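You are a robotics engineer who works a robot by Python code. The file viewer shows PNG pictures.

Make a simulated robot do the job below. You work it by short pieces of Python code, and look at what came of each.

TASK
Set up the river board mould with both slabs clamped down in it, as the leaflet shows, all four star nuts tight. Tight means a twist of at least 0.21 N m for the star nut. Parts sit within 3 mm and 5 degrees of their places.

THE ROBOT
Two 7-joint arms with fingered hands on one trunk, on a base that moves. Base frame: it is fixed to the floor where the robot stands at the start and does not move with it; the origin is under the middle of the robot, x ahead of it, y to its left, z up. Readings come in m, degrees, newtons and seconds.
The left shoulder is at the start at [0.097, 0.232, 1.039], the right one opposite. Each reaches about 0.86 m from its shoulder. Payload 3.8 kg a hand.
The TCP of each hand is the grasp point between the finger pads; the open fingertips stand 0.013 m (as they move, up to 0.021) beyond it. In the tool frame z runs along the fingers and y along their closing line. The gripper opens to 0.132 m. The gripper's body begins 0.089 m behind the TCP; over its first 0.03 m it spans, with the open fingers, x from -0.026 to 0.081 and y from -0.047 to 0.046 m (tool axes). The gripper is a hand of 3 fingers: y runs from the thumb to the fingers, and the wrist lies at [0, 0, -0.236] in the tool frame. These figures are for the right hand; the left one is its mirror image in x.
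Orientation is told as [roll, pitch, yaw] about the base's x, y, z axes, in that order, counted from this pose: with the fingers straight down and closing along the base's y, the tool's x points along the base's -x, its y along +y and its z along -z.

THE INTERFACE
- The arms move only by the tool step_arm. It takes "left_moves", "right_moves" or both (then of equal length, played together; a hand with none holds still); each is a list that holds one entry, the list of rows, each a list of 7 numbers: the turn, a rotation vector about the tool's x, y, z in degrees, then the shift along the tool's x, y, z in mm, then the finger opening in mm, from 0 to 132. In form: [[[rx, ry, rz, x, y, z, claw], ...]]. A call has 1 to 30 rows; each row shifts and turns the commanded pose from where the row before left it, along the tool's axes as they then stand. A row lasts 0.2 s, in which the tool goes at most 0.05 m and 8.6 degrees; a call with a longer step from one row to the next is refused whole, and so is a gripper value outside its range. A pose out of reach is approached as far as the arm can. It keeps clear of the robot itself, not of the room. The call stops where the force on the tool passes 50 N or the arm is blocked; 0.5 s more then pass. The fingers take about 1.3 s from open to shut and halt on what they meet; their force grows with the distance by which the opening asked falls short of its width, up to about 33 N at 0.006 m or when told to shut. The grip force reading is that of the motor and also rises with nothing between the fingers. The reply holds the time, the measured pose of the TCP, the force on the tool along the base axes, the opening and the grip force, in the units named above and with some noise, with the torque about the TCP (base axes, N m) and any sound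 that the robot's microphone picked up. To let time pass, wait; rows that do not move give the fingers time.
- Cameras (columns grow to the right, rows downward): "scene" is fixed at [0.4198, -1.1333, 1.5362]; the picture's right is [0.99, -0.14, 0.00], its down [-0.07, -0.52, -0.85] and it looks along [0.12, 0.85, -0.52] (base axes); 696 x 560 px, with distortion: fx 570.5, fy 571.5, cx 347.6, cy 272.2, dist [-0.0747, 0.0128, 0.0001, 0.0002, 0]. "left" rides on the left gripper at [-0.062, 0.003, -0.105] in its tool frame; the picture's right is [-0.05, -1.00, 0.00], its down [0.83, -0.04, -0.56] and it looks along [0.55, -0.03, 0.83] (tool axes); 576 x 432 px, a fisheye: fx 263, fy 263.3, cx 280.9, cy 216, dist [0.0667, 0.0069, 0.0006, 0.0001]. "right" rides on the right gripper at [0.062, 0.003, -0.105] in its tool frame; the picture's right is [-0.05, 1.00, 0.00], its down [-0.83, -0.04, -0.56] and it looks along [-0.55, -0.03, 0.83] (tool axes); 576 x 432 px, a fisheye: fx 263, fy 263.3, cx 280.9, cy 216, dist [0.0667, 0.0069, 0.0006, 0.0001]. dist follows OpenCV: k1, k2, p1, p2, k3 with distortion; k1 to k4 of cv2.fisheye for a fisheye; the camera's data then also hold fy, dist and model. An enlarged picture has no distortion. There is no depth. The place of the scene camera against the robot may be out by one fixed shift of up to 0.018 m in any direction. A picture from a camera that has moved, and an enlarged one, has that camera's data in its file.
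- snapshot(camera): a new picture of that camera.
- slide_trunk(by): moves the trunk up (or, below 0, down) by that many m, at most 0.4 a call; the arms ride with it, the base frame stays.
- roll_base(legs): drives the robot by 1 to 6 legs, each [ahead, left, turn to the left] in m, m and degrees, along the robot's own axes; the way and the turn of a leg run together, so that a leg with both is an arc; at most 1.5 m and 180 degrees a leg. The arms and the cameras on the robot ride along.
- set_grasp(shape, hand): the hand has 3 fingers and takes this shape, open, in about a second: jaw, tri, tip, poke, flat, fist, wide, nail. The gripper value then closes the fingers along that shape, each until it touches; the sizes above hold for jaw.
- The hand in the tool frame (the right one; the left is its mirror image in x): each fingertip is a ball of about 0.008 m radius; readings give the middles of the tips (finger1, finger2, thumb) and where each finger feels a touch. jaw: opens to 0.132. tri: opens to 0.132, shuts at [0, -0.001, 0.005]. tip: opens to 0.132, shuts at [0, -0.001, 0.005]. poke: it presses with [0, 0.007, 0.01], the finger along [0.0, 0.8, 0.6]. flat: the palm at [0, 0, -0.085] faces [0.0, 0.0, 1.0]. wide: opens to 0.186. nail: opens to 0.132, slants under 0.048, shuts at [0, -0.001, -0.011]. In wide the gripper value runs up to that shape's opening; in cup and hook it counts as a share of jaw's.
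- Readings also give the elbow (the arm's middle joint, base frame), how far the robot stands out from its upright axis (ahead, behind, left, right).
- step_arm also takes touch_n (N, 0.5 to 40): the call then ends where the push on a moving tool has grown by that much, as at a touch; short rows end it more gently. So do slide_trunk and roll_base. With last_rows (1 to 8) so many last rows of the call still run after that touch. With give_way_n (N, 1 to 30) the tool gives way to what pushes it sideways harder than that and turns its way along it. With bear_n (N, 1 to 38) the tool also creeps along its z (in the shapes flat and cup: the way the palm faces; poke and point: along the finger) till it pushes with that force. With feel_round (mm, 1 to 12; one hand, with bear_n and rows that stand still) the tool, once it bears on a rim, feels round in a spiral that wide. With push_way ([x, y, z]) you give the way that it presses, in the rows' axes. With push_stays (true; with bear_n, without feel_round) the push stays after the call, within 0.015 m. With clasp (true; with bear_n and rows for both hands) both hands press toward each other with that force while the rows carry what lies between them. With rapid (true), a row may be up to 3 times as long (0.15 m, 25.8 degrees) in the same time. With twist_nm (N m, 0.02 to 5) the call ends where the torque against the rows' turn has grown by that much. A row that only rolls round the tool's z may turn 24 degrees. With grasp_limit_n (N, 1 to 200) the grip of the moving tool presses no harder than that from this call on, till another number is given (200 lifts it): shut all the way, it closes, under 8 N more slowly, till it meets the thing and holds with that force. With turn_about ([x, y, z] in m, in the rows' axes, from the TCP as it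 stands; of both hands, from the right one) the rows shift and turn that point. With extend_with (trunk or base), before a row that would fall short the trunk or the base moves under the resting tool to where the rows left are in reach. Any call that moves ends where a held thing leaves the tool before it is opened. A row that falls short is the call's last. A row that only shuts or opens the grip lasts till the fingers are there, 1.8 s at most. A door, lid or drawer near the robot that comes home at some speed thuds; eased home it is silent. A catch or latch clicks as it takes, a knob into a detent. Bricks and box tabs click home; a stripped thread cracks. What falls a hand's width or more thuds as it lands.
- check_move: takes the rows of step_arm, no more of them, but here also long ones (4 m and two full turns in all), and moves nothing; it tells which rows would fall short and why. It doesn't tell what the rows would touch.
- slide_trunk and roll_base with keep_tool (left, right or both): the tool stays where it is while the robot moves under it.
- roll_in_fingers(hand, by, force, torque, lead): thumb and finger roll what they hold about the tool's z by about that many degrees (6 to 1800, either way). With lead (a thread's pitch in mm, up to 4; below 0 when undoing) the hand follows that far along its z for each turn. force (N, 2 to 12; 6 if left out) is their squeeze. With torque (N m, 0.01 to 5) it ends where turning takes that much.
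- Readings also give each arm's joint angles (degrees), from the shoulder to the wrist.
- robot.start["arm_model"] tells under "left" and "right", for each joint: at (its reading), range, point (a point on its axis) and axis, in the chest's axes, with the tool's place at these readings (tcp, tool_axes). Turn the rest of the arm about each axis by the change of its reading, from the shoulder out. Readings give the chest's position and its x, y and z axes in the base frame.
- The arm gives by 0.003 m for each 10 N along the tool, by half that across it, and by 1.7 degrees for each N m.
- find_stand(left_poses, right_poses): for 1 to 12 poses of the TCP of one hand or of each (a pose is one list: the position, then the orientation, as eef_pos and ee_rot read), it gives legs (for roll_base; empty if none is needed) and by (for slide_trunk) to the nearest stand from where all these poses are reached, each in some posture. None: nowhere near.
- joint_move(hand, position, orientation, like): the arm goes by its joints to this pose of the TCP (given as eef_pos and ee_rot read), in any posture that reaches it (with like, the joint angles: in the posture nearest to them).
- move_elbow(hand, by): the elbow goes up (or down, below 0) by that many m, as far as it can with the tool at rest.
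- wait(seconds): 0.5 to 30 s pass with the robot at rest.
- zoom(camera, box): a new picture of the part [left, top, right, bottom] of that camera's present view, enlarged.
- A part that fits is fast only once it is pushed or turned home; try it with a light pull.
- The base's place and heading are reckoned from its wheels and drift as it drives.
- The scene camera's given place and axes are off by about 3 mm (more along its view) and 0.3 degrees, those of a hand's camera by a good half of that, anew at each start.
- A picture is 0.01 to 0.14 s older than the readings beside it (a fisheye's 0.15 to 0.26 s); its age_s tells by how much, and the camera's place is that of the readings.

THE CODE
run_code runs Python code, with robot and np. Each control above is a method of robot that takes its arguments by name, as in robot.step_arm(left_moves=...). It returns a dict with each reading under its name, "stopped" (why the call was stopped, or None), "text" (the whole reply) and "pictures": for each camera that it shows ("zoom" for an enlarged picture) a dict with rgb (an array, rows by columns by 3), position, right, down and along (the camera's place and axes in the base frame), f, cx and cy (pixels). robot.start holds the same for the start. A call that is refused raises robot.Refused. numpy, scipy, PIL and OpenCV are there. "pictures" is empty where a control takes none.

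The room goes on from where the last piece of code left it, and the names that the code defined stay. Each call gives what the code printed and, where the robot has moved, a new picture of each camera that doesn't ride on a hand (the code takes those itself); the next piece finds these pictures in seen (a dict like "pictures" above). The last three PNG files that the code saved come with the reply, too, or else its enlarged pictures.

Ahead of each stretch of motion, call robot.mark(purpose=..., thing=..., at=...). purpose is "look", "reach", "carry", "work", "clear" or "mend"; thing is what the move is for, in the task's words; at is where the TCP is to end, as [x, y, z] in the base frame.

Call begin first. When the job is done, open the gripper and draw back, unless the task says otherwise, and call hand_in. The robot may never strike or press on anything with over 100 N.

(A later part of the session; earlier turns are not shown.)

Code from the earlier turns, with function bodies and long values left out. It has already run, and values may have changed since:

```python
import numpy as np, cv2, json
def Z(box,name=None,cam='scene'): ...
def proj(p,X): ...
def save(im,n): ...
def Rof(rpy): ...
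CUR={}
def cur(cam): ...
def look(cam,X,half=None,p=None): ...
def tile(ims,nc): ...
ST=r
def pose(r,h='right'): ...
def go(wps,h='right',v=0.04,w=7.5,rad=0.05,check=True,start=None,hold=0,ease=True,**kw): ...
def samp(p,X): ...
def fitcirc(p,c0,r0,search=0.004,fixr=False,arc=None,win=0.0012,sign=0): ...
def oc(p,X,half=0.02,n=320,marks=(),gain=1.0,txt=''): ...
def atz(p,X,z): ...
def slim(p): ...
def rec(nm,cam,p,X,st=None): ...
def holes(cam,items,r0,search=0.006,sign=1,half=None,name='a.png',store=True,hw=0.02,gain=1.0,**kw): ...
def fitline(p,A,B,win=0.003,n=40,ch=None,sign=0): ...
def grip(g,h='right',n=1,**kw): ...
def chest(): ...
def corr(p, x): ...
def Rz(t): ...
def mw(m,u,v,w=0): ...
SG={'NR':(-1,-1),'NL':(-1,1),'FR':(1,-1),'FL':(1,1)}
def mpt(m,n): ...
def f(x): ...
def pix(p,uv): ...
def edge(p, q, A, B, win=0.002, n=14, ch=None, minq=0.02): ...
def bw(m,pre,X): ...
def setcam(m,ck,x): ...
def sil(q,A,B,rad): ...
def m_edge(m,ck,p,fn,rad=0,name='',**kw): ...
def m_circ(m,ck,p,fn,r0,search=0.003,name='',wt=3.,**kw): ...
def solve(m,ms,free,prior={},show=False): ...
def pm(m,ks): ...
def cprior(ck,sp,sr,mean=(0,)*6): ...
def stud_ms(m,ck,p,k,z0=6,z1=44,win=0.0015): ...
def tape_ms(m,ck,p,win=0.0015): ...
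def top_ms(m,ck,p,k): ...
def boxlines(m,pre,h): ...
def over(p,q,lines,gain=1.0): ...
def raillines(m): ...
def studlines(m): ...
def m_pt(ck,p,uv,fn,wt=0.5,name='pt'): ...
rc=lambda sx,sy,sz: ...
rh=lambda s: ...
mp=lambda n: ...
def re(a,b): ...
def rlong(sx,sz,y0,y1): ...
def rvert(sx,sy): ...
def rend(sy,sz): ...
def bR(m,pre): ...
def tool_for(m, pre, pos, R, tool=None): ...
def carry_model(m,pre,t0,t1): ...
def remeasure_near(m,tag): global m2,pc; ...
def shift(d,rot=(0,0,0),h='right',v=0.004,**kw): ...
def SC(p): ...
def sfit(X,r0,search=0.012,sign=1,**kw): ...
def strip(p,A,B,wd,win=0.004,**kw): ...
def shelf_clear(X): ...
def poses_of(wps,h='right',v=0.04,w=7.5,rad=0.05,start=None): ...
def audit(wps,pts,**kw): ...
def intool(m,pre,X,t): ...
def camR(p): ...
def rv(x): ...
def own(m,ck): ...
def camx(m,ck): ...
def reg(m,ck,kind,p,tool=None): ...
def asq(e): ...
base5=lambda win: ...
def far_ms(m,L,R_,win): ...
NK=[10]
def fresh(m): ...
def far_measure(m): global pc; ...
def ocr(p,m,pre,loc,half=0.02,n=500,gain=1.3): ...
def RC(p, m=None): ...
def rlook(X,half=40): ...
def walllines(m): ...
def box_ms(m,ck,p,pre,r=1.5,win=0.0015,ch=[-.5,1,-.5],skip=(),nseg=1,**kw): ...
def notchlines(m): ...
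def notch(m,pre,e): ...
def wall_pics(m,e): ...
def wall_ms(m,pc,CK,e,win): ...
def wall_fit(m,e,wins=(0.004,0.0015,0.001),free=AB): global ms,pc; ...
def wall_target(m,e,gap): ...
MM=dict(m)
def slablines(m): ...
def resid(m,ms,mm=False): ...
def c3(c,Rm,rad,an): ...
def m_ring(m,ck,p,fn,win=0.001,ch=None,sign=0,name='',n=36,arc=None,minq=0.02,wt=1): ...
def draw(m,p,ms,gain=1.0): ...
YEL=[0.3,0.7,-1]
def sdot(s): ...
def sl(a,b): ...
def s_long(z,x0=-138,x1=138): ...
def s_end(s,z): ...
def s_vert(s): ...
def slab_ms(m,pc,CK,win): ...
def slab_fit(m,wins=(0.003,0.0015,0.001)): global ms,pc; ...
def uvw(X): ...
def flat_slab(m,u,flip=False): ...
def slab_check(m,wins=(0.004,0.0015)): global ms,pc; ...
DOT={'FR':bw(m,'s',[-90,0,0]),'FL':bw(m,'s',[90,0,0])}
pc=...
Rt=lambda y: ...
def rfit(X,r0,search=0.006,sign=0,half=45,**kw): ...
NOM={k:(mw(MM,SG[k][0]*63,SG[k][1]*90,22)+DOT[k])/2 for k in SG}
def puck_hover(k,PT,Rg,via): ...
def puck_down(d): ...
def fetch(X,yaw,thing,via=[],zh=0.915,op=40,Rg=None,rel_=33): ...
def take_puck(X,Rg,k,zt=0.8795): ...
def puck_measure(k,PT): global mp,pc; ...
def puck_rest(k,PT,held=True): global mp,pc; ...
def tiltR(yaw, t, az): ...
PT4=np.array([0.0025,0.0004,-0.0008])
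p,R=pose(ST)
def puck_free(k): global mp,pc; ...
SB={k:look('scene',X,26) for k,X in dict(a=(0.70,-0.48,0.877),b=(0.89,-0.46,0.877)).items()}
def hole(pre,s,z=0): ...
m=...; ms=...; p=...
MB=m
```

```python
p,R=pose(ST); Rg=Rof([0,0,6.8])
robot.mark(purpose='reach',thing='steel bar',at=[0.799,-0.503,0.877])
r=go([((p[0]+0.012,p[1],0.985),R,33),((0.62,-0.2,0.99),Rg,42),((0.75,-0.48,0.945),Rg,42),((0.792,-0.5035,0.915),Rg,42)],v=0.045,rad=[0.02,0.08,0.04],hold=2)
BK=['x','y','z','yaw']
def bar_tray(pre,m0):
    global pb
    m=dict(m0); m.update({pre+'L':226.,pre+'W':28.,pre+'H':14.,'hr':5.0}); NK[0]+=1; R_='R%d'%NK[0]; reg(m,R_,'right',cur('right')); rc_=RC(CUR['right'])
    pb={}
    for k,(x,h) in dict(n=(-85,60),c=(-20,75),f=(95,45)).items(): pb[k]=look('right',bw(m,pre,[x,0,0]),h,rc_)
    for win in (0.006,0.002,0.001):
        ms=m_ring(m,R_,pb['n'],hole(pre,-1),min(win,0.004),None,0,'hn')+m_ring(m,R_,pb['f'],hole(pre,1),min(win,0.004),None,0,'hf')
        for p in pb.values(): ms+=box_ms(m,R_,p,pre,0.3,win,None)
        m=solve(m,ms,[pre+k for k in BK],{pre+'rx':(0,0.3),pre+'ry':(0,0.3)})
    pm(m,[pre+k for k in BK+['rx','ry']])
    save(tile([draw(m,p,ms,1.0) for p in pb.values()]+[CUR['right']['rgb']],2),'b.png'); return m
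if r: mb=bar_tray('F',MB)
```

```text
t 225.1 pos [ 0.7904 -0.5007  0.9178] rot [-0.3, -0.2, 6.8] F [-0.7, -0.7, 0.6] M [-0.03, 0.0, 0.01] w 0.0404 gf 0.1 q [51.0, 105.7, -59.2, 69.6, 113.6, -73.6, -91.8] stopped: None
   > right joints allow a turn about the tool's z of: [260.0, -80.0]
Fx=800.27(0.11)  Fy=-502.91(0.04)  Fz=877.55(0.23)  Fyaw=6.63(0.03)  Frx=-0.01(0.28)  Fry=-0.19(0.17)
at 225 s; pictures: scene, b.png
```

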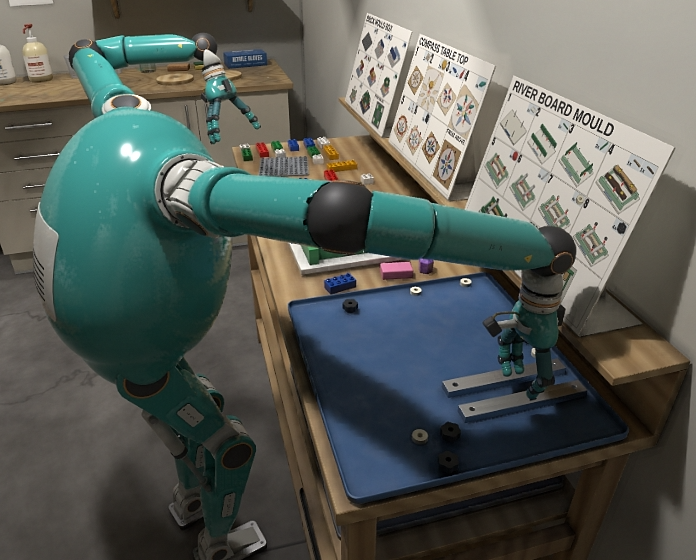

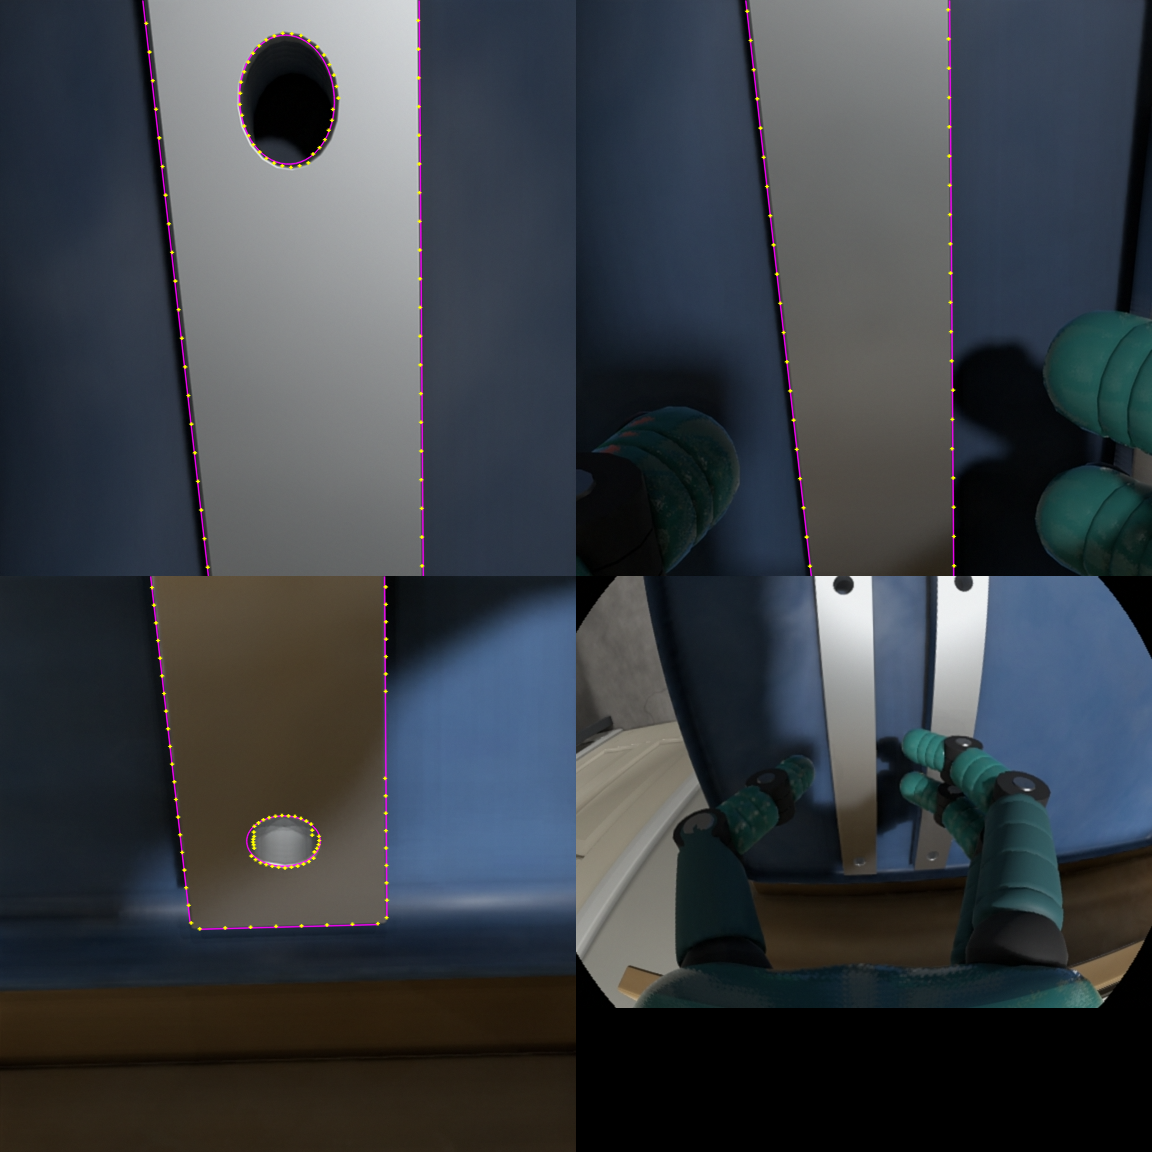

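```python
def take_bar(pre,mb):
    Rg=Rof([0,0,mb[pre+'yaw']]); g=bw(mb,pre,[-0.7,0,0]); g[2]=mb[pre+'z']/1000-0.0002
    r=go([(g+[0,0,0.018],Rg,41),(g,Rg,39)],v=0.007,rad=0.005,touch_n=3)
    if r['stopped'] and pose(ST)[0][2]>g[2]+0.003: return None
    return grip(0,n=2,grasp_limit_n=200)
r=take_bar('F',mb)
def bar_hand(pre,m0,zprior=None,show=True):
    # bar relative to the right camera only
    global pb
    m=dict(m0); NK[0]+=1; R_='R%d'%NK[0]; reg(m,R_,'right',cur('right')); rc_=RC(CUR['right'])
    pb={}
    for k,(x,h) in dict(n=(-60,70),f=(90,55)).items(): pb[k]=look('right',bw(m,pre,[x,0,0]),h,rc_)
    for win in (0.004,0.002,0.001):
        ms=m_ring(m,R_,pb['f'],hole(pre,1),min(win,0.003),None,0,'hf')
        for p in pb.values(): ms+=box_ms(m,R_,p,pre,0.3,win,None)
        m=solve(m,ms,[pre+k for k in BK],{pre+'rx':(m0[pre+'rx'],2),pre+'ry':(m0[pre+'ry'],1)})
    pm(m,[pre+k for k in BK+['rx','ry']]); t=pose(ST); print('in tool',intool(m,pre,[[-95,0,0],[0,0,0],[95,0,0]],t)*1000)
    save(tile([draw(m,p,ms,1.0) for p in pb.values()]+[CUR['right']['rgb']],3),'b.png'); return m
if r: mb2=bar_hand('F',mb); tb=pose(ST)
```

```text
t 227.6 pos [ 0.8016 -0.504   0.8787] rot [-0.1, 0.0, 6.7] F [0.2, 0.3, 0.9] M [0.01, -0.02, 0.03] w 0.0387 gf 0.0 q [49.6, 100.4, -59.6, 64.6, 112.3, -71.4, -93.3] stopped: stopped in row 8 (right hand): the force on the tool changed by as much as was asked; the commanded pose now lies on the row's line, as far along as the tool got
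   > right_touch: [-, [-0.0113, 0.0265, 0.0159], -]
   > right joints allow a turn about the tool's z of: [260.0, -80.0]
   > stopped in row 8 (right hand): the force on the tool changed by as much as was asked; the commanded pose now lies on the row's line, as far along as the tool got
t 228.9 pos [ 0.8014 -0.5022  0.8784] rot [-0.1, 0.0, 6.7] F [-0.3, -0.1, 0.0] M [0.01, 0.02, 0.04] w 0.0236 gf 32.9 q [49.6, 100.3, -59.6, 64.6, 112.3, -71.4, -93.3] stopped: None
   > right_touch: [[0.0124, 0.0149, 0.0057], [-0.0121, 0.0137, 0.0047], [0.0005, -0.0138, 0.0037]]
   > right joints allow a turn about the tool's z of: [260.0, -80.0]
   tips [[0.0121, 0.0194, 0.0048], [-0.0119, 0.0184, 0.0048], [0.0003, -0.0193, 0.0023]]
Fx=800.43(0.63)  Fy=-501.97(0.09)  Fz=877.02(0.36)  Fyaw=6.61(0.04)  Frx=-0.34(0.74)  Fry=-0.16(0.21)
in tool [[ 95.9372   0.4985   1.6409]
 [  0.9377   0.3431   1.3803]
 [-94.0618   0.1877   1.1196]]
at 229 s; pictures: scene, b.png
```

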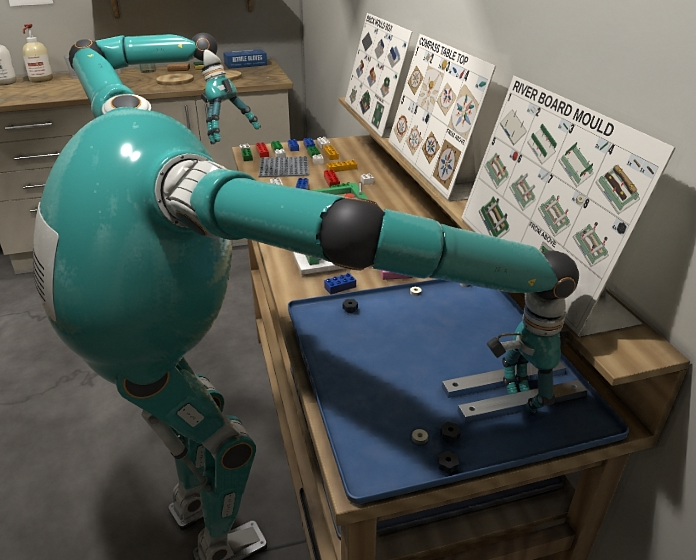

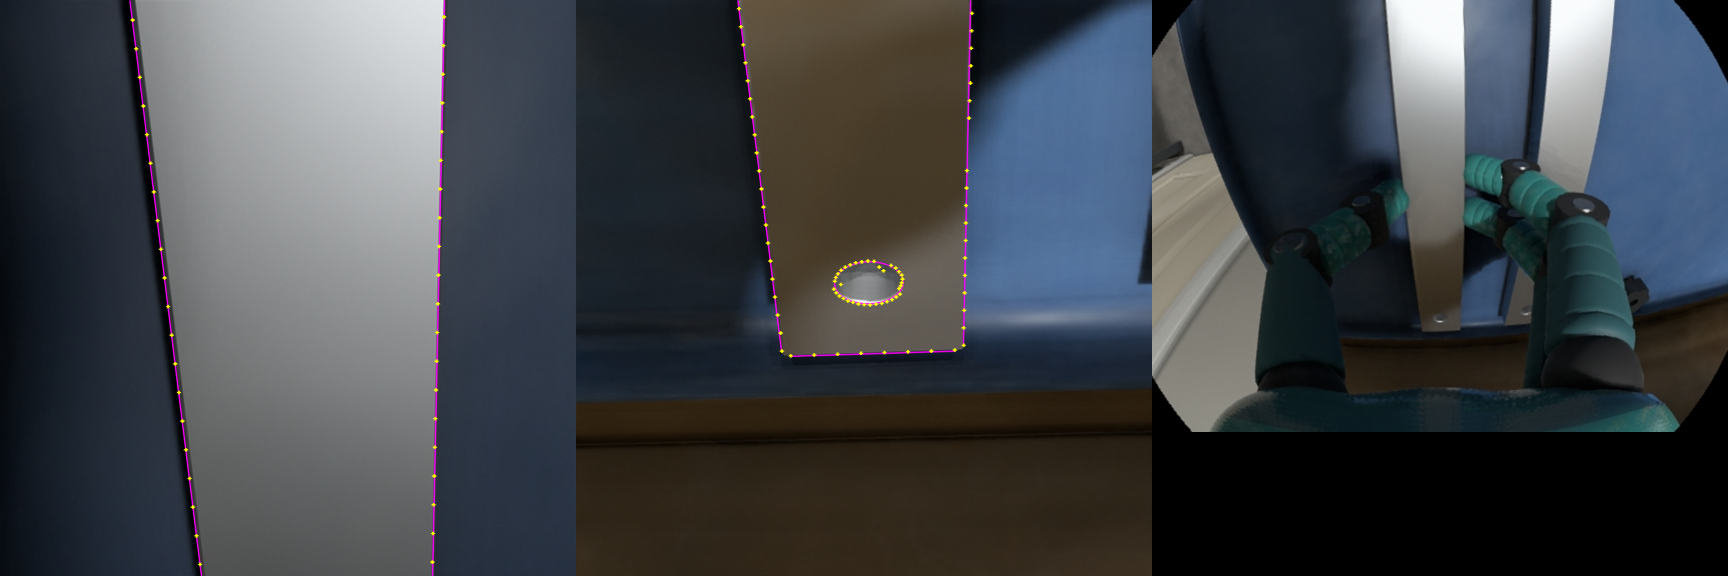

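```python
robot.mark(purpose='carry',thing='steel bar',at=[float(x) for x in mw(MM,0,90,54)])
p,R=pose(ST)
r=go([(p+[-0.003,0,0.018],R)],v=0.005,hold=2)
mb3=bar_hand('F',carry_model(mb2,'F',tb,pose(ST))); tb3=pose(ST)
```

```text
t 230.4 pos [ 0.7978 -0.5041  0.898 ] rot [-0.2, 0.0, 6.7] F [-1.0, 1.0, -3.8] M [-0.02, 0.01, 0.03] w 0.0237 gf 33.1 q [50.2, 102.4, -58.7, 65.9, 112.5, -73.2, -93.0] stopped: None
   > right_touch: [[0.0122, 0.0147, 0.0046], [-0.0109, 0.0143, 0.0056], [0.0004, -0.014, 0.0032]]
   > right joints allow a turn about the tool's z of: [260.0, -80.0]
Fx=797.00(0.68)  Fy=-503.60(0.09)  Fz=896.86(0.35)  Fyaw=6.64(0.04)  Frx=-0.12(0.87)  Fry=-0.24(0.23)
in tool [[ 95.7337   0.7021   1.5242]
 [  0.7345   0.5983   1.1341]
 [-94.2646   0.4945   0.744 ]]
at 230 s; pictures: scene, b.png
```

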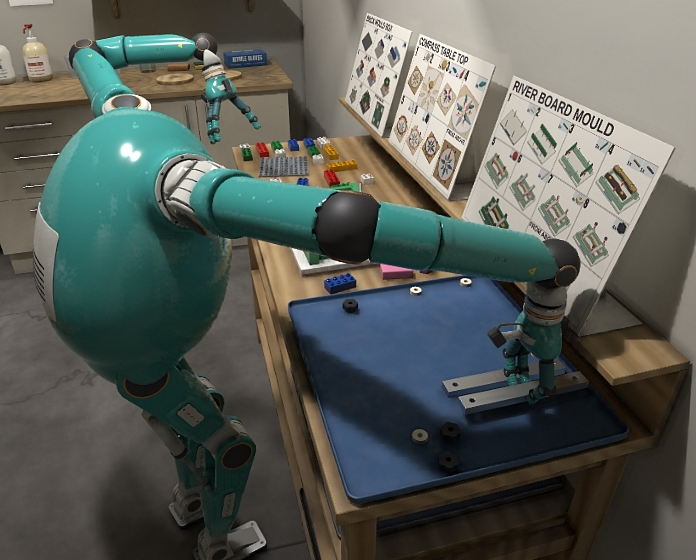

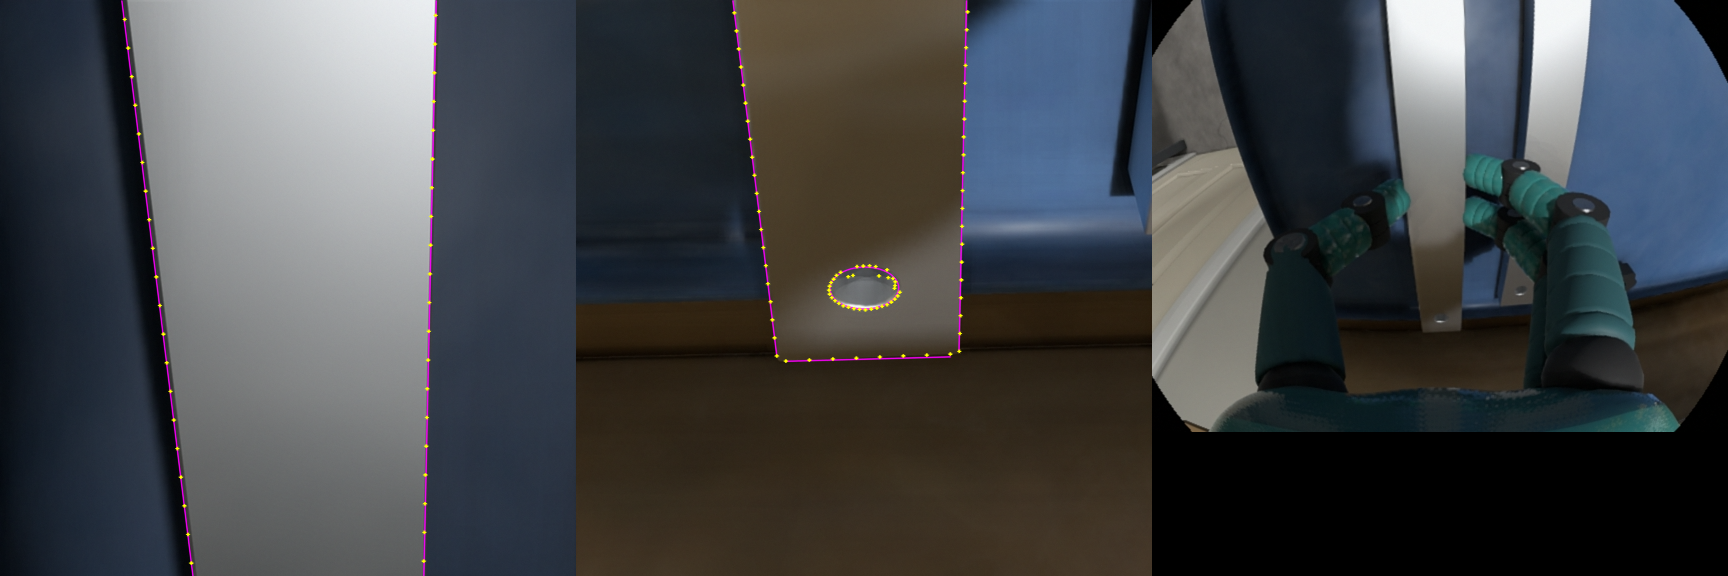

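```python
def bar_carry(pre,m,v_):
    tp,tR=tool_for(m,pre,mw(MM,0,v_,74.85+7+14),Rz(MM['yaw'] if 'yaw' in MM else 7.96))
    p,R=pose(ST)
    wps=[(p+[-0.04,0.0,0.025],R),((0.665,p[1]+0.08,0.95),R),((0.62,-0.2,0.995),tR),(np.r_[tp[0]+0.003,tp[1]-0.02,0.995],tR),(tp,tR)]
    return go(wps,v=0.036,rad=[0.02,0.05,0.08,0.02],hold=3)
print([k for k in MM if '.' not in k][:12])
r=bar_carry('F',mb3,90)
def bar_fit(pre,m0,ks,wins=(0.004,0.002,0.001),sd=(2,.7,.7)):
    global pb,msb
    m=dict(m0); L,R_,prr=fresh(m); prr.update(cprior(R_,1.5,.15)); rc_=RC(CUR['right'])
    kn,kf=ks; pb={}
    pb['Ln']=look('left',(mpt(m,'s'+kn)+bw(m,pre,[-95,0,-7]))/2,45); pb['Lf']=look('left',(mpt(m,'s'+kf)+bw(m,pre,[95,0,-7]))/2,36); pb['Lc']=look('left',bw(m,pre,[0,0,-7]),110)
    pb['Rn']=look('right',bw(m,pre,[-55,0,0]),80,rc_); pb['Rf']=look('right',bw(m,pre,[90,0,0]),50,rc_)
    v=SG[kn][1]; ko=[k for k in SG if SG[k][1]!=v]
    for k in ko:
        u=proj(rc_,mpt(m,'s'+k))
        if 20<u[0]<556 and 20<u[1]<412: pb['R'+k]=look('right',mw(m,SG[k][0]*95,SG[k][1]*90,60),30,rc_)
    o={k:m[pre+k] for k in BK+['rx','ry']}
    for win in wins:
        w2=min(win,0.003)
        ms=m_ring(m,R_,pb['Rf'],hole(pre,1),w2,None,0,'hf')+m_ring(m,L,pb['Ln'],hole(pre,-1),w2,None,0,'hn')+m_ring(m,L,pb['Lf'],hole(pre,1),w2,None,0,'hf')
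        for k in ('Rn','Rf'): ms+=box_ms(m,R_,pb[k],pre,0.3,win,None)
        for k in ('Ln','Lf','Lc'): ms+=box_ms(m,L,pb[k],pre,0.3,win,None)
        zb=uvw(bw(m,pre,[0,0,-14]))[2]
        if zb>62:
            ms+=stud_ms(m,L,pb['Ln'],kn,43,min(66,zb-10),0.001)+stud_ms(m,L,pb['Lf'],kf,43,min(66,zb-10),0.001)
        m=solve(m,ms,[],{**prr,**{pre+k:(o[k],3) for k in 'xyz'},pre+'yaw':(o['yaw'],sd[2]),pre+'rx':(o['rx'],sd[0]),pre+'ry':(o['ry'],sd[1])})
    pm(m,[pre+k for k in BK+['rx','ry']]); pm(m,prr); msb=ms
    for s,k in((-1,kn),(1,kf)): print(k,'hole foot - stud (u,v), w:',uvw(bw(m,pre,[s*95,0,-14]))-[SG[k][0]*m['b']/2,SG[k][1]*m['a']/2,0])
    print('in tool',intool(m,pre,[[-95,0,0],[0,0,0],[95,0,0]],pose(ST))*1000)
    save(tile([draw(m,p,ms,1.0) for p in pb.values()],3),'b.png'); return m
if r: mb4=bar_fit('F',carry_model(mb3,'F',tb3,pose(ST)),('NL','FL')); tb4=pose(ST)
```

```text
['x', 'y', 'z', 'yaw', 'a', 'b', 'h', 'W', 'L', 't0', 't1', 'tl']
t 236.3 pos [0.5604 0.2461 0.983 ] rot [0.4, 0.3, 8.2] F [-0.3, 0.5, -1.8] M [0.02, 0.0, -0.03] w 0.0236 gf 33.3 q [106.6, 18.7, -65.4, 69.4, 88.4, -97.5, 1.1] stopped: None
   > right_touch: [[0.012, 0.0149, 0.0045], [-0.0103, 0.015, 0.0055], [0.0, -0.012, 0.0031]]
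   > right joints allow a turn about the tool's z of: [170.0, -170.0]
Fx=558.12(0.43)  Fy=245.06(0.43)  Fz=981.48(0.67)  Fyaw=8.35(0.11)  Frx=-0.53(0.30)  Fry=-0.09(0.09)
L44.x=-0.09(0.31)  L44.y=0.13(0.42)  L44.z=-0.07(0.47)  L44.a=0.02(0.07)  L44.b=-0.00(0.07)  L44.c=-0.03(0.05)  R44.x=-2.35(0.66)  R44.y=-1.88(0.43)  R44.z=0.76(0.72)  R44.a=-0.00(0.15)  R44.b=0.09(0.13)  R44.c=0.19(0.11)
NL hole foot - stud (u,v), w: [ 0.0893 -1.4983 87.3242]
FL hole foot - stud (u,v), w: [ 0.0757 -0.1872 87.6175]
in tool [[ 97.3937  -0.9711   2.167 ]
 [  2.3962  -0.7115   1.5248]
 [-92.6013  -0.4519   0.8825]]
at 236 s; pictures: scene, b.png
```

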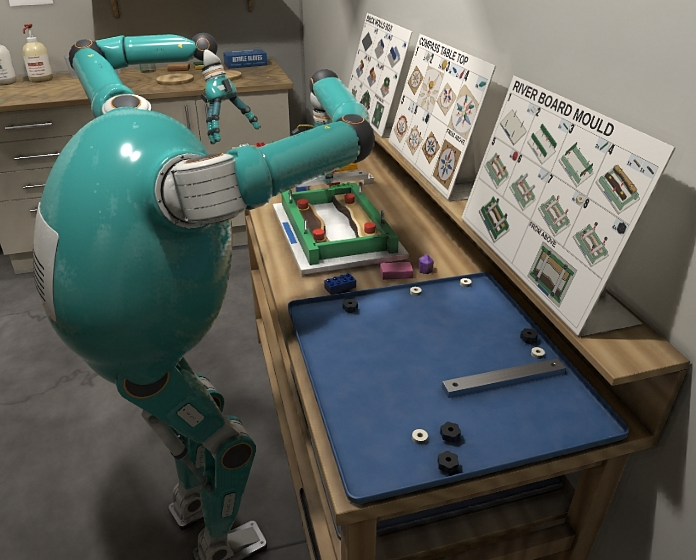

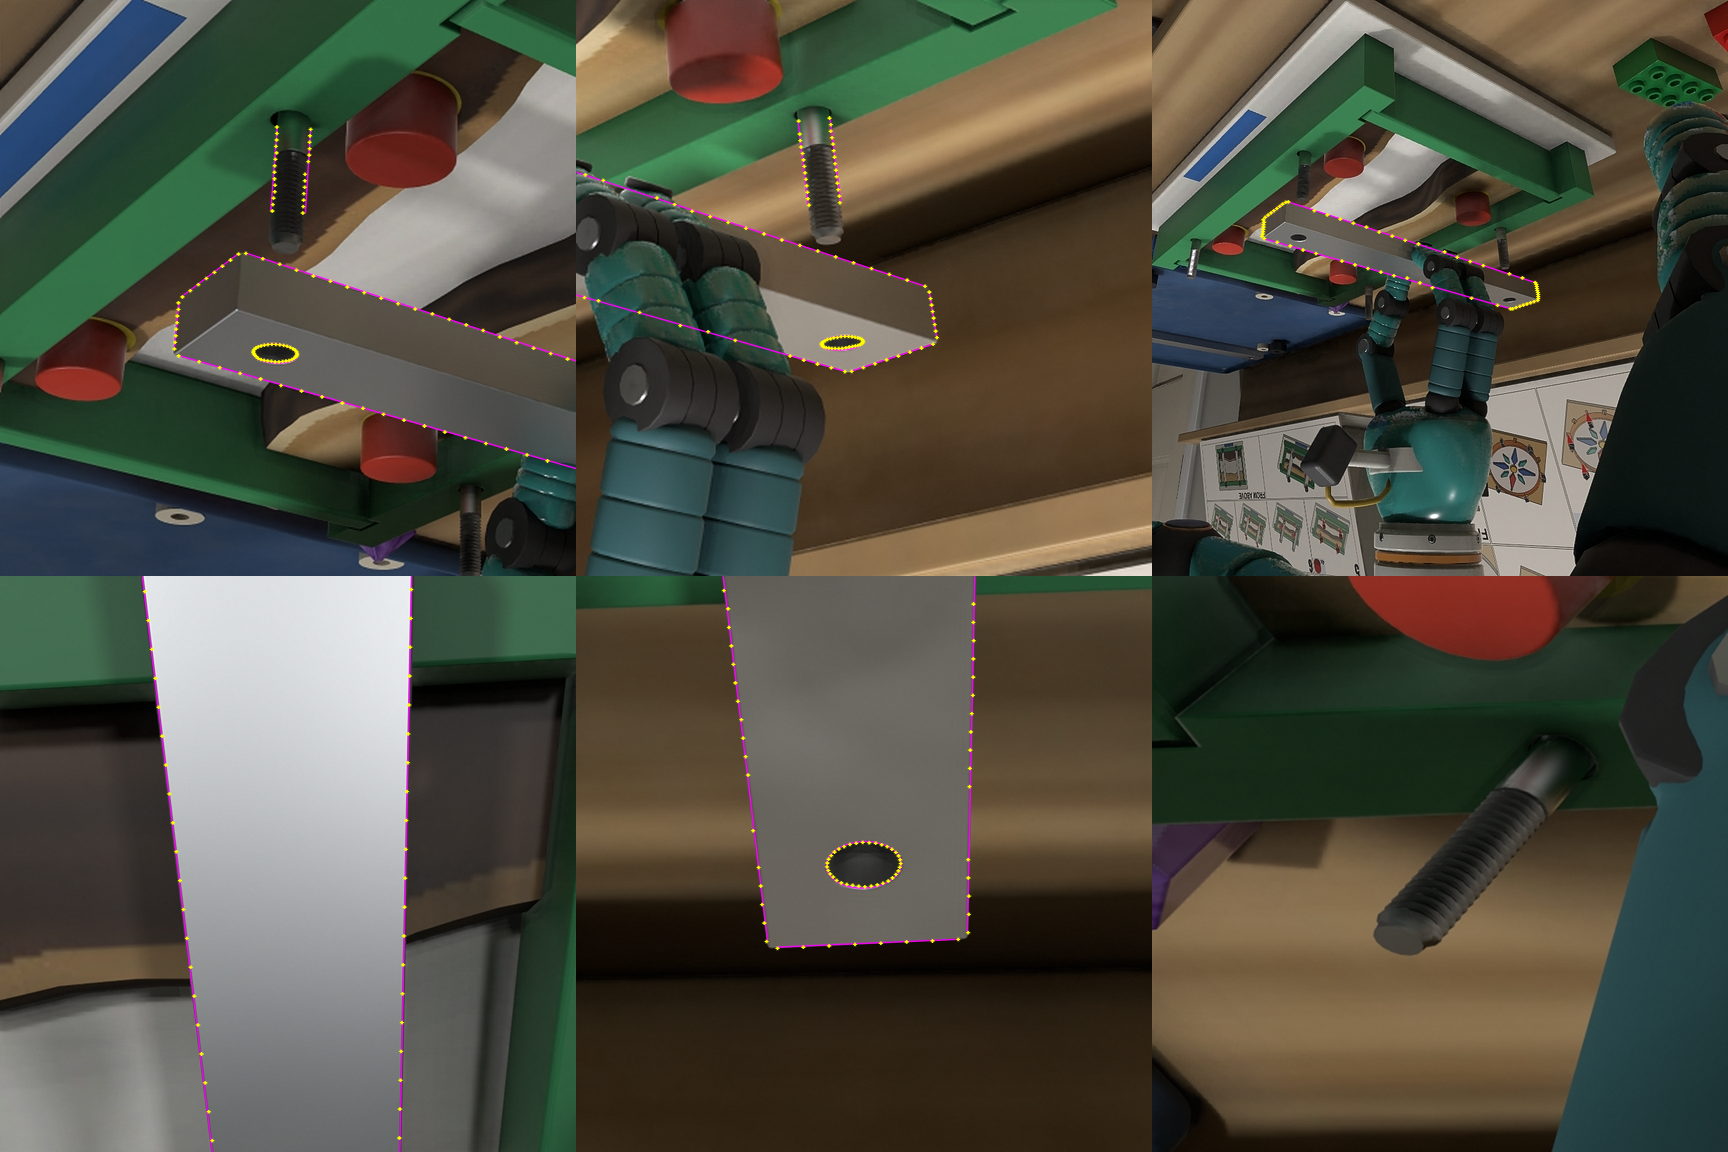

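```python
def bar_fit(pre,m0,ks,wins=(0.004,0.002,0.001,0.001),sd=(2,.7,.7)):
    global pb,msb
    m=dict(m0); L,R_,prr=fresh(m); prr.update(cprior(R_,1.8,.15)); rc_=RC(CUR['right'])
    kn,kf=ks; pb={}; v=SG[kn][1]
    pb['Ln']=look('left',(mpt(m,'s'+kn)+bw(m,pre,[-95,0,-7]))/2,45 if v>0 else 32); pb['Lf']=look('left',(mpt(m,'s'+kf)+bw(m,pre,[95,0,-7]))/2,36 if v>0 else 28); pb['Lc']=look('left',bw(m,pre,[0,0,-7]),80)
    pb['Rn']=look('right',bw(m,pre,[-70,0,0]),110,rc_); pb['Rf']=look('right',bw(m,pre,[90,0,0]),50,rc_)
    pb['Rw']=look('right',mw(m,-60,v*150,40),70,rc_)
    ko=[]
    for k in SG:
        u=proj(rc_,mpt(m,'s'+k))
        if SG[k][1]!=v and 20<u[0]<556 and 10<u[1]<412: pb['R'+k]=look('right',mw(m,SG[k][0]*95,SG[k][1]*90,60),30,rc_); ko.append(k)
    o={k:m[pre+k] for k in BK+['rx','ry']}
    for it,win in enumerate(wins):
        w2=min(win,0.003)
        ms=m_ring(m,R_,pb['Rf'],hole(pre,1),w2,None,0,'hf')+m_ring(m,L,pb['Ln'],hole(pre,-1),w2,None,0,'hn')+m_ring(m,L,pb['Lf'],hole(pre,1),w2,None,0,'hf')
        for k in ('Rn','Rf'): ms+=box_ms(m,R_,pb[k],pre,0.3,win,None)
        for k in ('Ln','Lf','Lc'): ms+=box_ms(m,L,pb[k],pre,0.3,win,None)
        zb=uvw(bw(m,pre,[0,0,-14]))[2]
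        if zb>62: ms+=stud_ms(m,L,pb['Ln'],kn,43,min(66,zb-10),0.001)+stud_ms(m,L,pb['Lf'],kf,43,min(66,zb-10),0.001)
        if it>0:
            for k in ko: ms+=stud_ms(m,R_,pb['R'+k],k,43,70,win)
            for k in ['Rn','Rw']+['R'+k for k in ko]:
                for b in 'AB': ms+=[dict(e,wt=0.5) for e in box_ms(m,R_,pb[k],b,1.5,win,skip=('x--','x+-','y--','y+-'))]
        m=solve(m,ms,[],{**prr,**{pre+k:(o[k],3) for k in 'xyz'},pre+'yaw':(o['yaw'],sd[2]),pre+'rx':(o['rx'],sd[0]),pre+'ry':(o['ry'],sd[1])})
    pm(m,[pre+k for k in BK+['rx','ry']]); pm(m,prr); msb=ms
    for s,k in((-1,kn),(1,kf)): print(k,'hole foot - stud (u,v), w:',uvw(bw(m,pre,[s*95,0,-14]))-[SG[k][0]*m['b']/2,SG[k][1]*m['a']/2,0])
    save(tile([draw(m,p,ms,1.0) for p in pb.values()],4),'b.png'); return m
mb4=bar_fit('F',mb4,('NL','FL'))
```

```text
Fx=558.34(0.28)  Fy=244.88(0.26)  Fz=980.62(0.30)  Fyaw=8.35(0.05)  Frx=-0.57(0.28)  Fry=-0.11(0.08)
L45.x=0.37(0.29)  L45.y=0.04(0.41)  L45.z=-0.54(0.41)  L45.a=0.06(0.07)  L45.b=0.04(0.06)  L45.c=-0.07(0.05)  R45.x=-0.82(0.26)  R45.y=-1.83(0.27)  R45.z=-1.09(0.33)  R45.a=0.11(0.11)  R45.b=0.03(0.11)  R45.c=0.15(0.04)
NL hole foot - stud (u,v), w: [ 0.2834 -1.7108 86.4234]
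FL hole foot - stud (u,v), w: [ 0.2699 -0.4229 86.784 ]
at 236 s; pictures: none, as the robot has not moved
```

```python
def bar_to(pre,m,v_,wfoot,v=0.004,dyaw=0.,**kw):
    t0=pose(ST); tp,tR=tool_for(m,pre,mw(MM,0,v_,wfoot+14),Rz(MM['yaw']+dyaw))
    r=go([(tp,tR)],v=v,hold=3,**kw); return r,carry_model(m,pre,t0,pose(ST))
r,mb5=bar_to('F',mb4,90,78)
mb5=bar_fit('F',mb5,('NL','FL'))
save(tile([draw(mb5,pb[k],msb,1.0) for k in ('Ln','Lf','Rn','Rf','Rw','RFR') if k in pb],3),'b.png')
```

```text
t 237.8 pos [0.5593 0.2469 0.9738] rot [0.6, 0.3, 7.7] F [-0.1, 0.2, -1.5] M [-0.03, -0.01, 0.03] w 0.0236 gf 33.1 q [106.7, 18.7, -67.0, 69.2, 89.0, -95.9, 1.5] stopped: None
   > right_touch: [[0.011, 0.0147, 0.0047], [-0.0114, 0.0145, 0.0057], [0.0002, -0.0135, 0.0027]]
   > right joints allow a turn about the tool's z of: [170.0, -170.0]
Fx=559.29(0.28)  Fy=246.49(0.25)  Fz=971.72(0.31)  Fyaw=7.85(0.06)  Frx=-0.51(0.28)  Fry=-0.04(0.08)
L46.x=0.07(0.29)  L46.y=0.14(0.41)  L46.z=-0.38(0.41)  L46.a=0.05(0.07)  L46.b=0.03(0.06)  L46.c=-0.03(0.05)  R46.x=0.78(0.27)  R46.y=-1.09(0.27)  R46.z=-0.62(0.33)  R46.a=0.05(0.11)  R46.b=-0.00(0.11)  R46.c=0.18(0.05)
NL hole foot - stud (u,v), w: [ 1.4265  0.5941 77.6348]
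FL hole foot - stud (u,v), w: [ 1.4173  0.2345 77.7814]
at 238 s; pictures: scene, b.png
```

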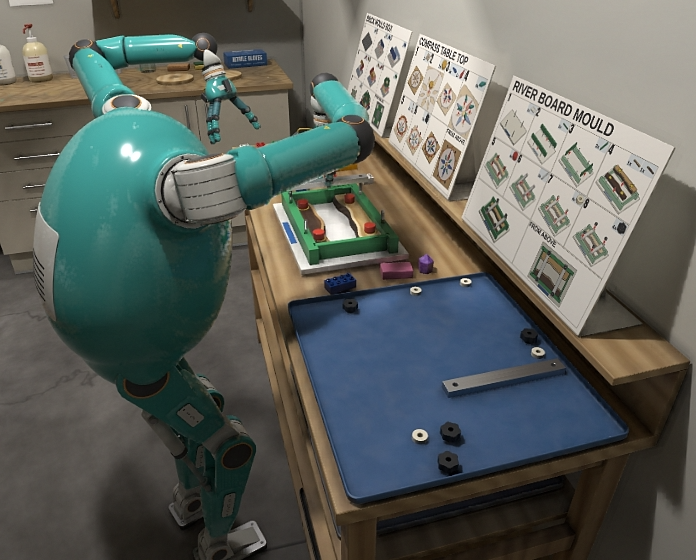

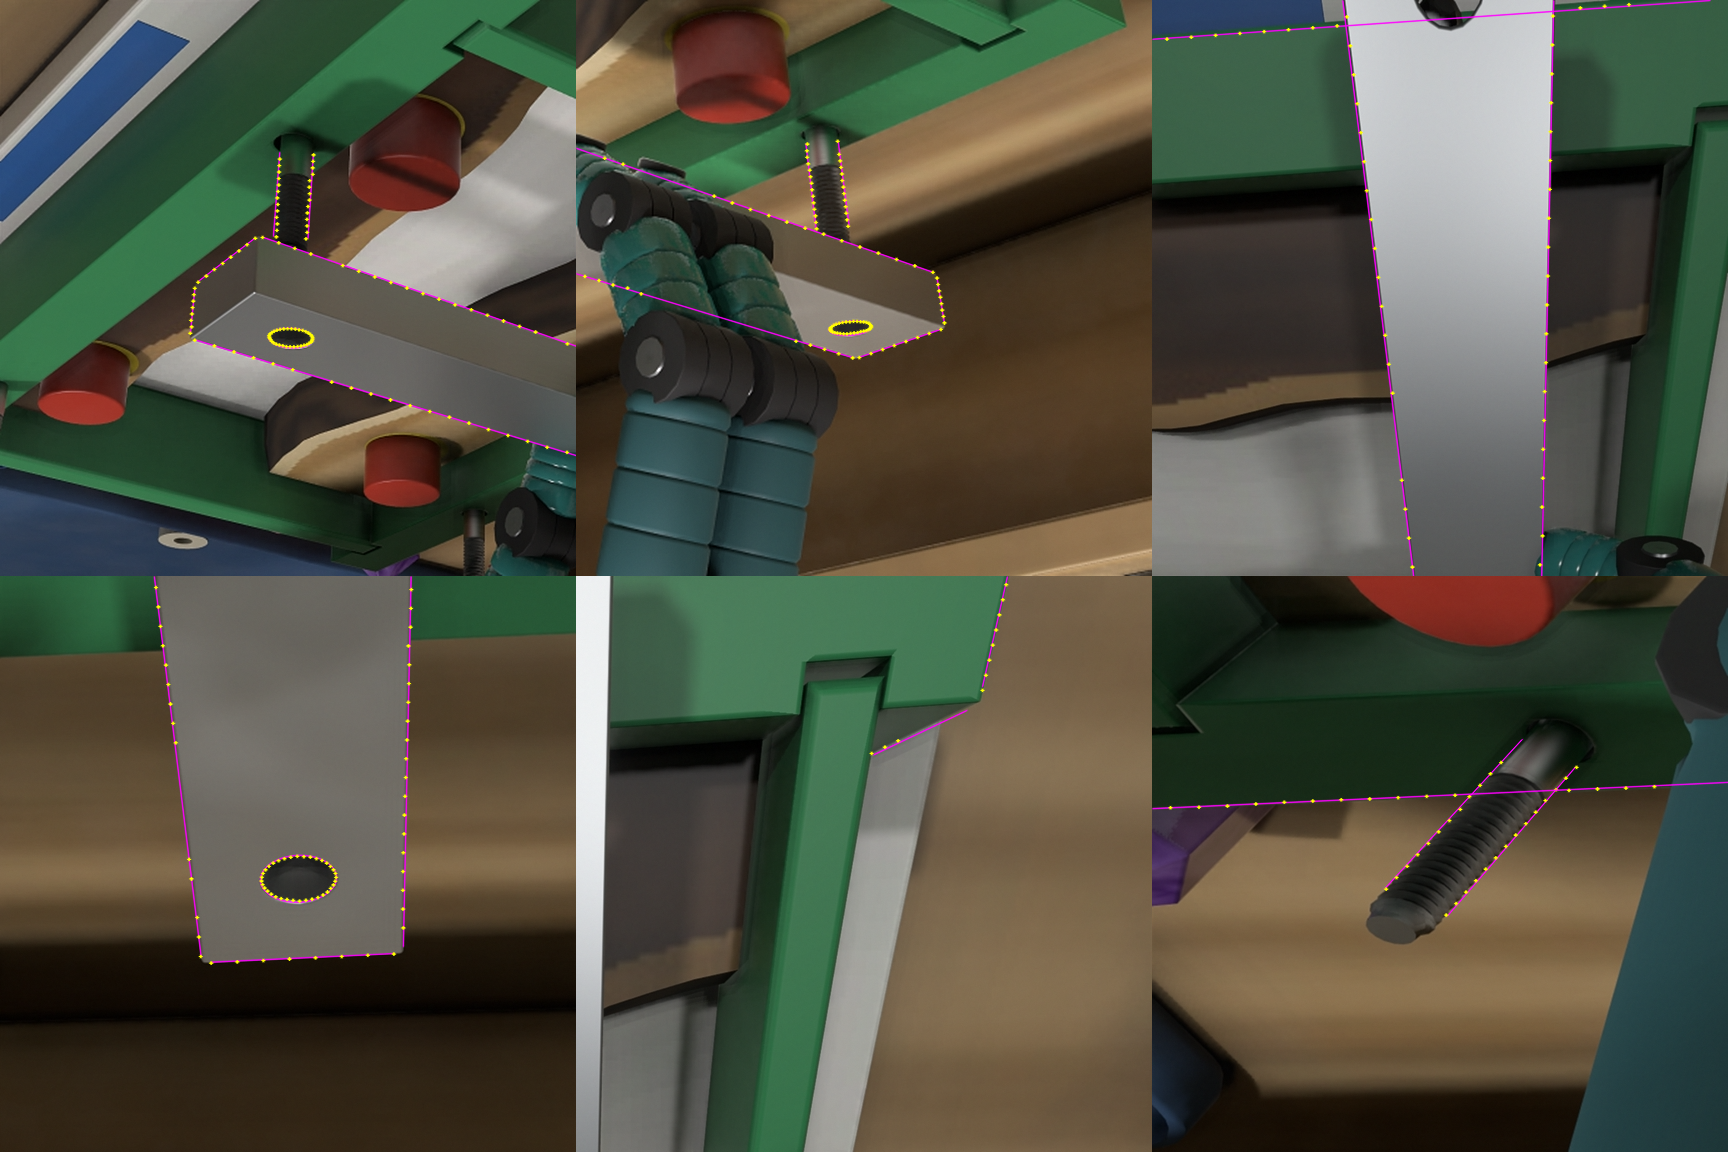

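```python
def bar_down(pre,m,v_,w0=76.,w1=38.,tn=3.5):
    t0=pose(ST); Rm=bR(m,pre); 
    a=tool_for(m,pre,mw(MM,0,v_,w0+14),Rm); b=tool_for(m,pre,mw(MM,0,v_,w1+14),Rm)
    r=go([a,(a[0]+[0,0,-0.004],a[1]),b],v=0.004,rad=0.001,hold=1,touch_n=tn); return r,carry_model(m,pre,t0,pose(ST))
r,mb6=bar_down('F',mb5,90)
mb6=bar_fit('F',mb6,('NL','FL'))
save(tile([draw(mb6,pb[k],msb,1.0) for k in ('Ln','Lf','Rn','Rf','Rw','RFR') if k in pb],3),'b.png')
```

```text
t 240.2 pos [0.5574 0.2456 0.9452] rot [0.5, 0.3, 7.7] F [1.4, -0.2, -2.3] M [0.04, 0.0, 0.02] w 0.024 gf 33.3 q [104.0, 18.4, -68.0, 70.4, 87.0, -94.0, 2.0] stopped: stopped in row 9 (right hand): the force on the tool changed by as much as was asked; the commanded pose now lies on the row's line, as far along as the tool got
   > right_touch: [[0.0124, 0.0137, 0.0058], [-0.0121, 0.0138, 0.0039], [0.0004, -0.0142, 0.0039]]
   > right joints allow a turn about the tool's z of: [170.0, -170.0]
   > stopped in row 9 (right hand): the force on the tool changed by as much as was asked; the commanded pose now lies on the row's line, as far along as the tool got
Fx=559.08(0.44)  Fy=244.05(0.35)  Fz=943.86(0.42)  Fyaw=7.80(0.06)  Frx=8.55(0.41)  Fry=-0.18(0.09)
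L47.x=0.20(0.42)  L47.y=0.31(0.43)  L47.z=-0.12(0.43)  L47.a=0.01(0.07)  L47.b=-0.04(0.06)  L47.c=0.05(0.05)  R47.x=1.60(0.31)  R47.y=-1.43(0.33)  R47.z=0.11(0.34)  R47.a=0.03(0.12)  R47.b=0.09(0.12)  R47.c=0.10(0.05)
NL hole foot - stud (u,v), w: [ 0.9254  0.4964 49.6959]
FL hole foot - stud (u,v), w: [ 0.9149 -0.042  50.303 ]
at 240 s; pictures: scene, b.png
```

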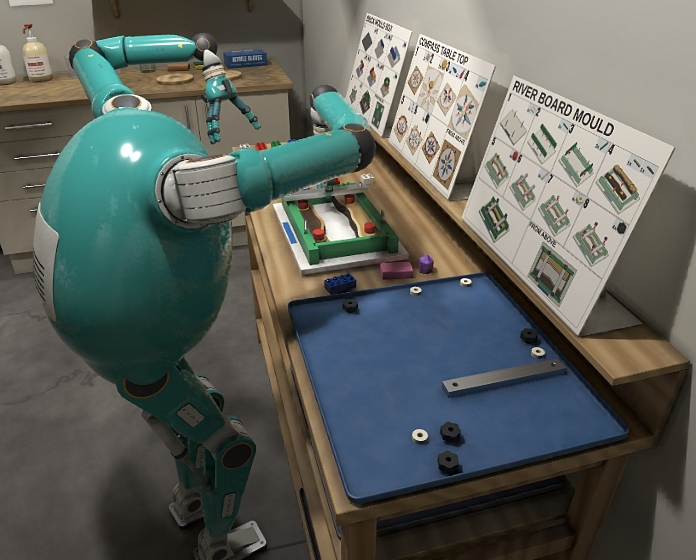

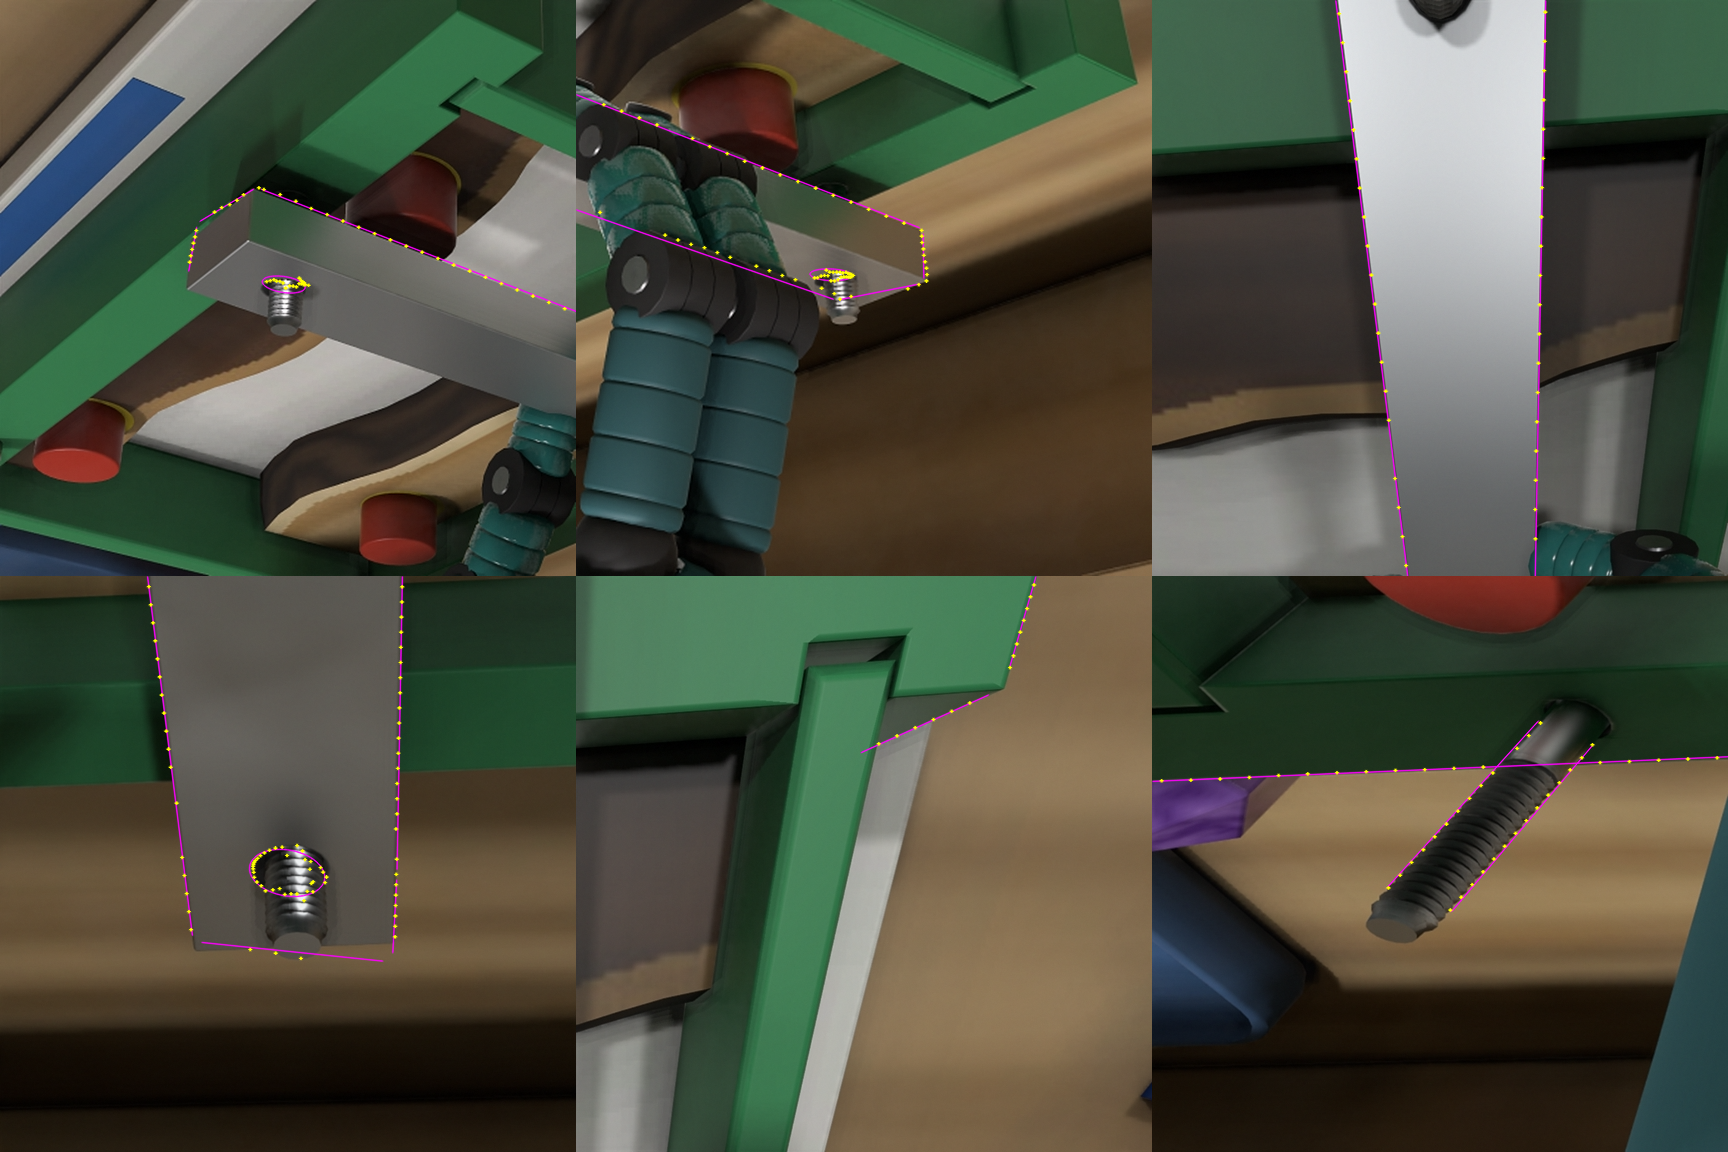

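```python
m=dict(mb6); m['Frx']=-0.5; m['Fy']+=0.5
mb6=bar_fit('F',m,('NL','FL'),wins=(0.002,0.001,0.001),sd=(0.1,.3,.5))
rc_=RC(CUR['right']); a=look('right',bw(mb6,'F',[95,0,0]),20,rc_); b=Z([230,0,330,60],None,'right'); c_=look('left',bw(mb6,'F',[-95,0,0]),16); d_=look('left',bw(mb6,'F',[95,0,0]),14)
save(tile([x['rgb'] for x in (a,b,c_,d_)],2),'b.png')
```

```text
Fx=557.17(0.44)  Fy=245.60(0.62)  Fz=945.44(0.54)  Fyaw=7.73(0.08)  Frx=-0.45(0.10)  Fry=-0.07(0.09)
L48.x=0.19(0.42)  L48.y=0.22(0.44)  L48.z=-0.56(0.44)  L48.a=0.05(0.07)  L48.b=0.04(0.06)  L48.c=-0.03(0.06)  R48.x=0.70(0.43)  R48.y=-0.27(0.60)  R48.z=1.26(0.59)  R48.a=0.10(0.12)  R48.b=0.09(0.12)  R48.c=0.03(0.07)
NL hole foot - stud (u,v), w: [-0.7846  0.2214 51.3113]
FL hole foot - stud (u,v), w: [-0.7951 -0.5501 51.5361]
at 240 s; pictures: b.png
```

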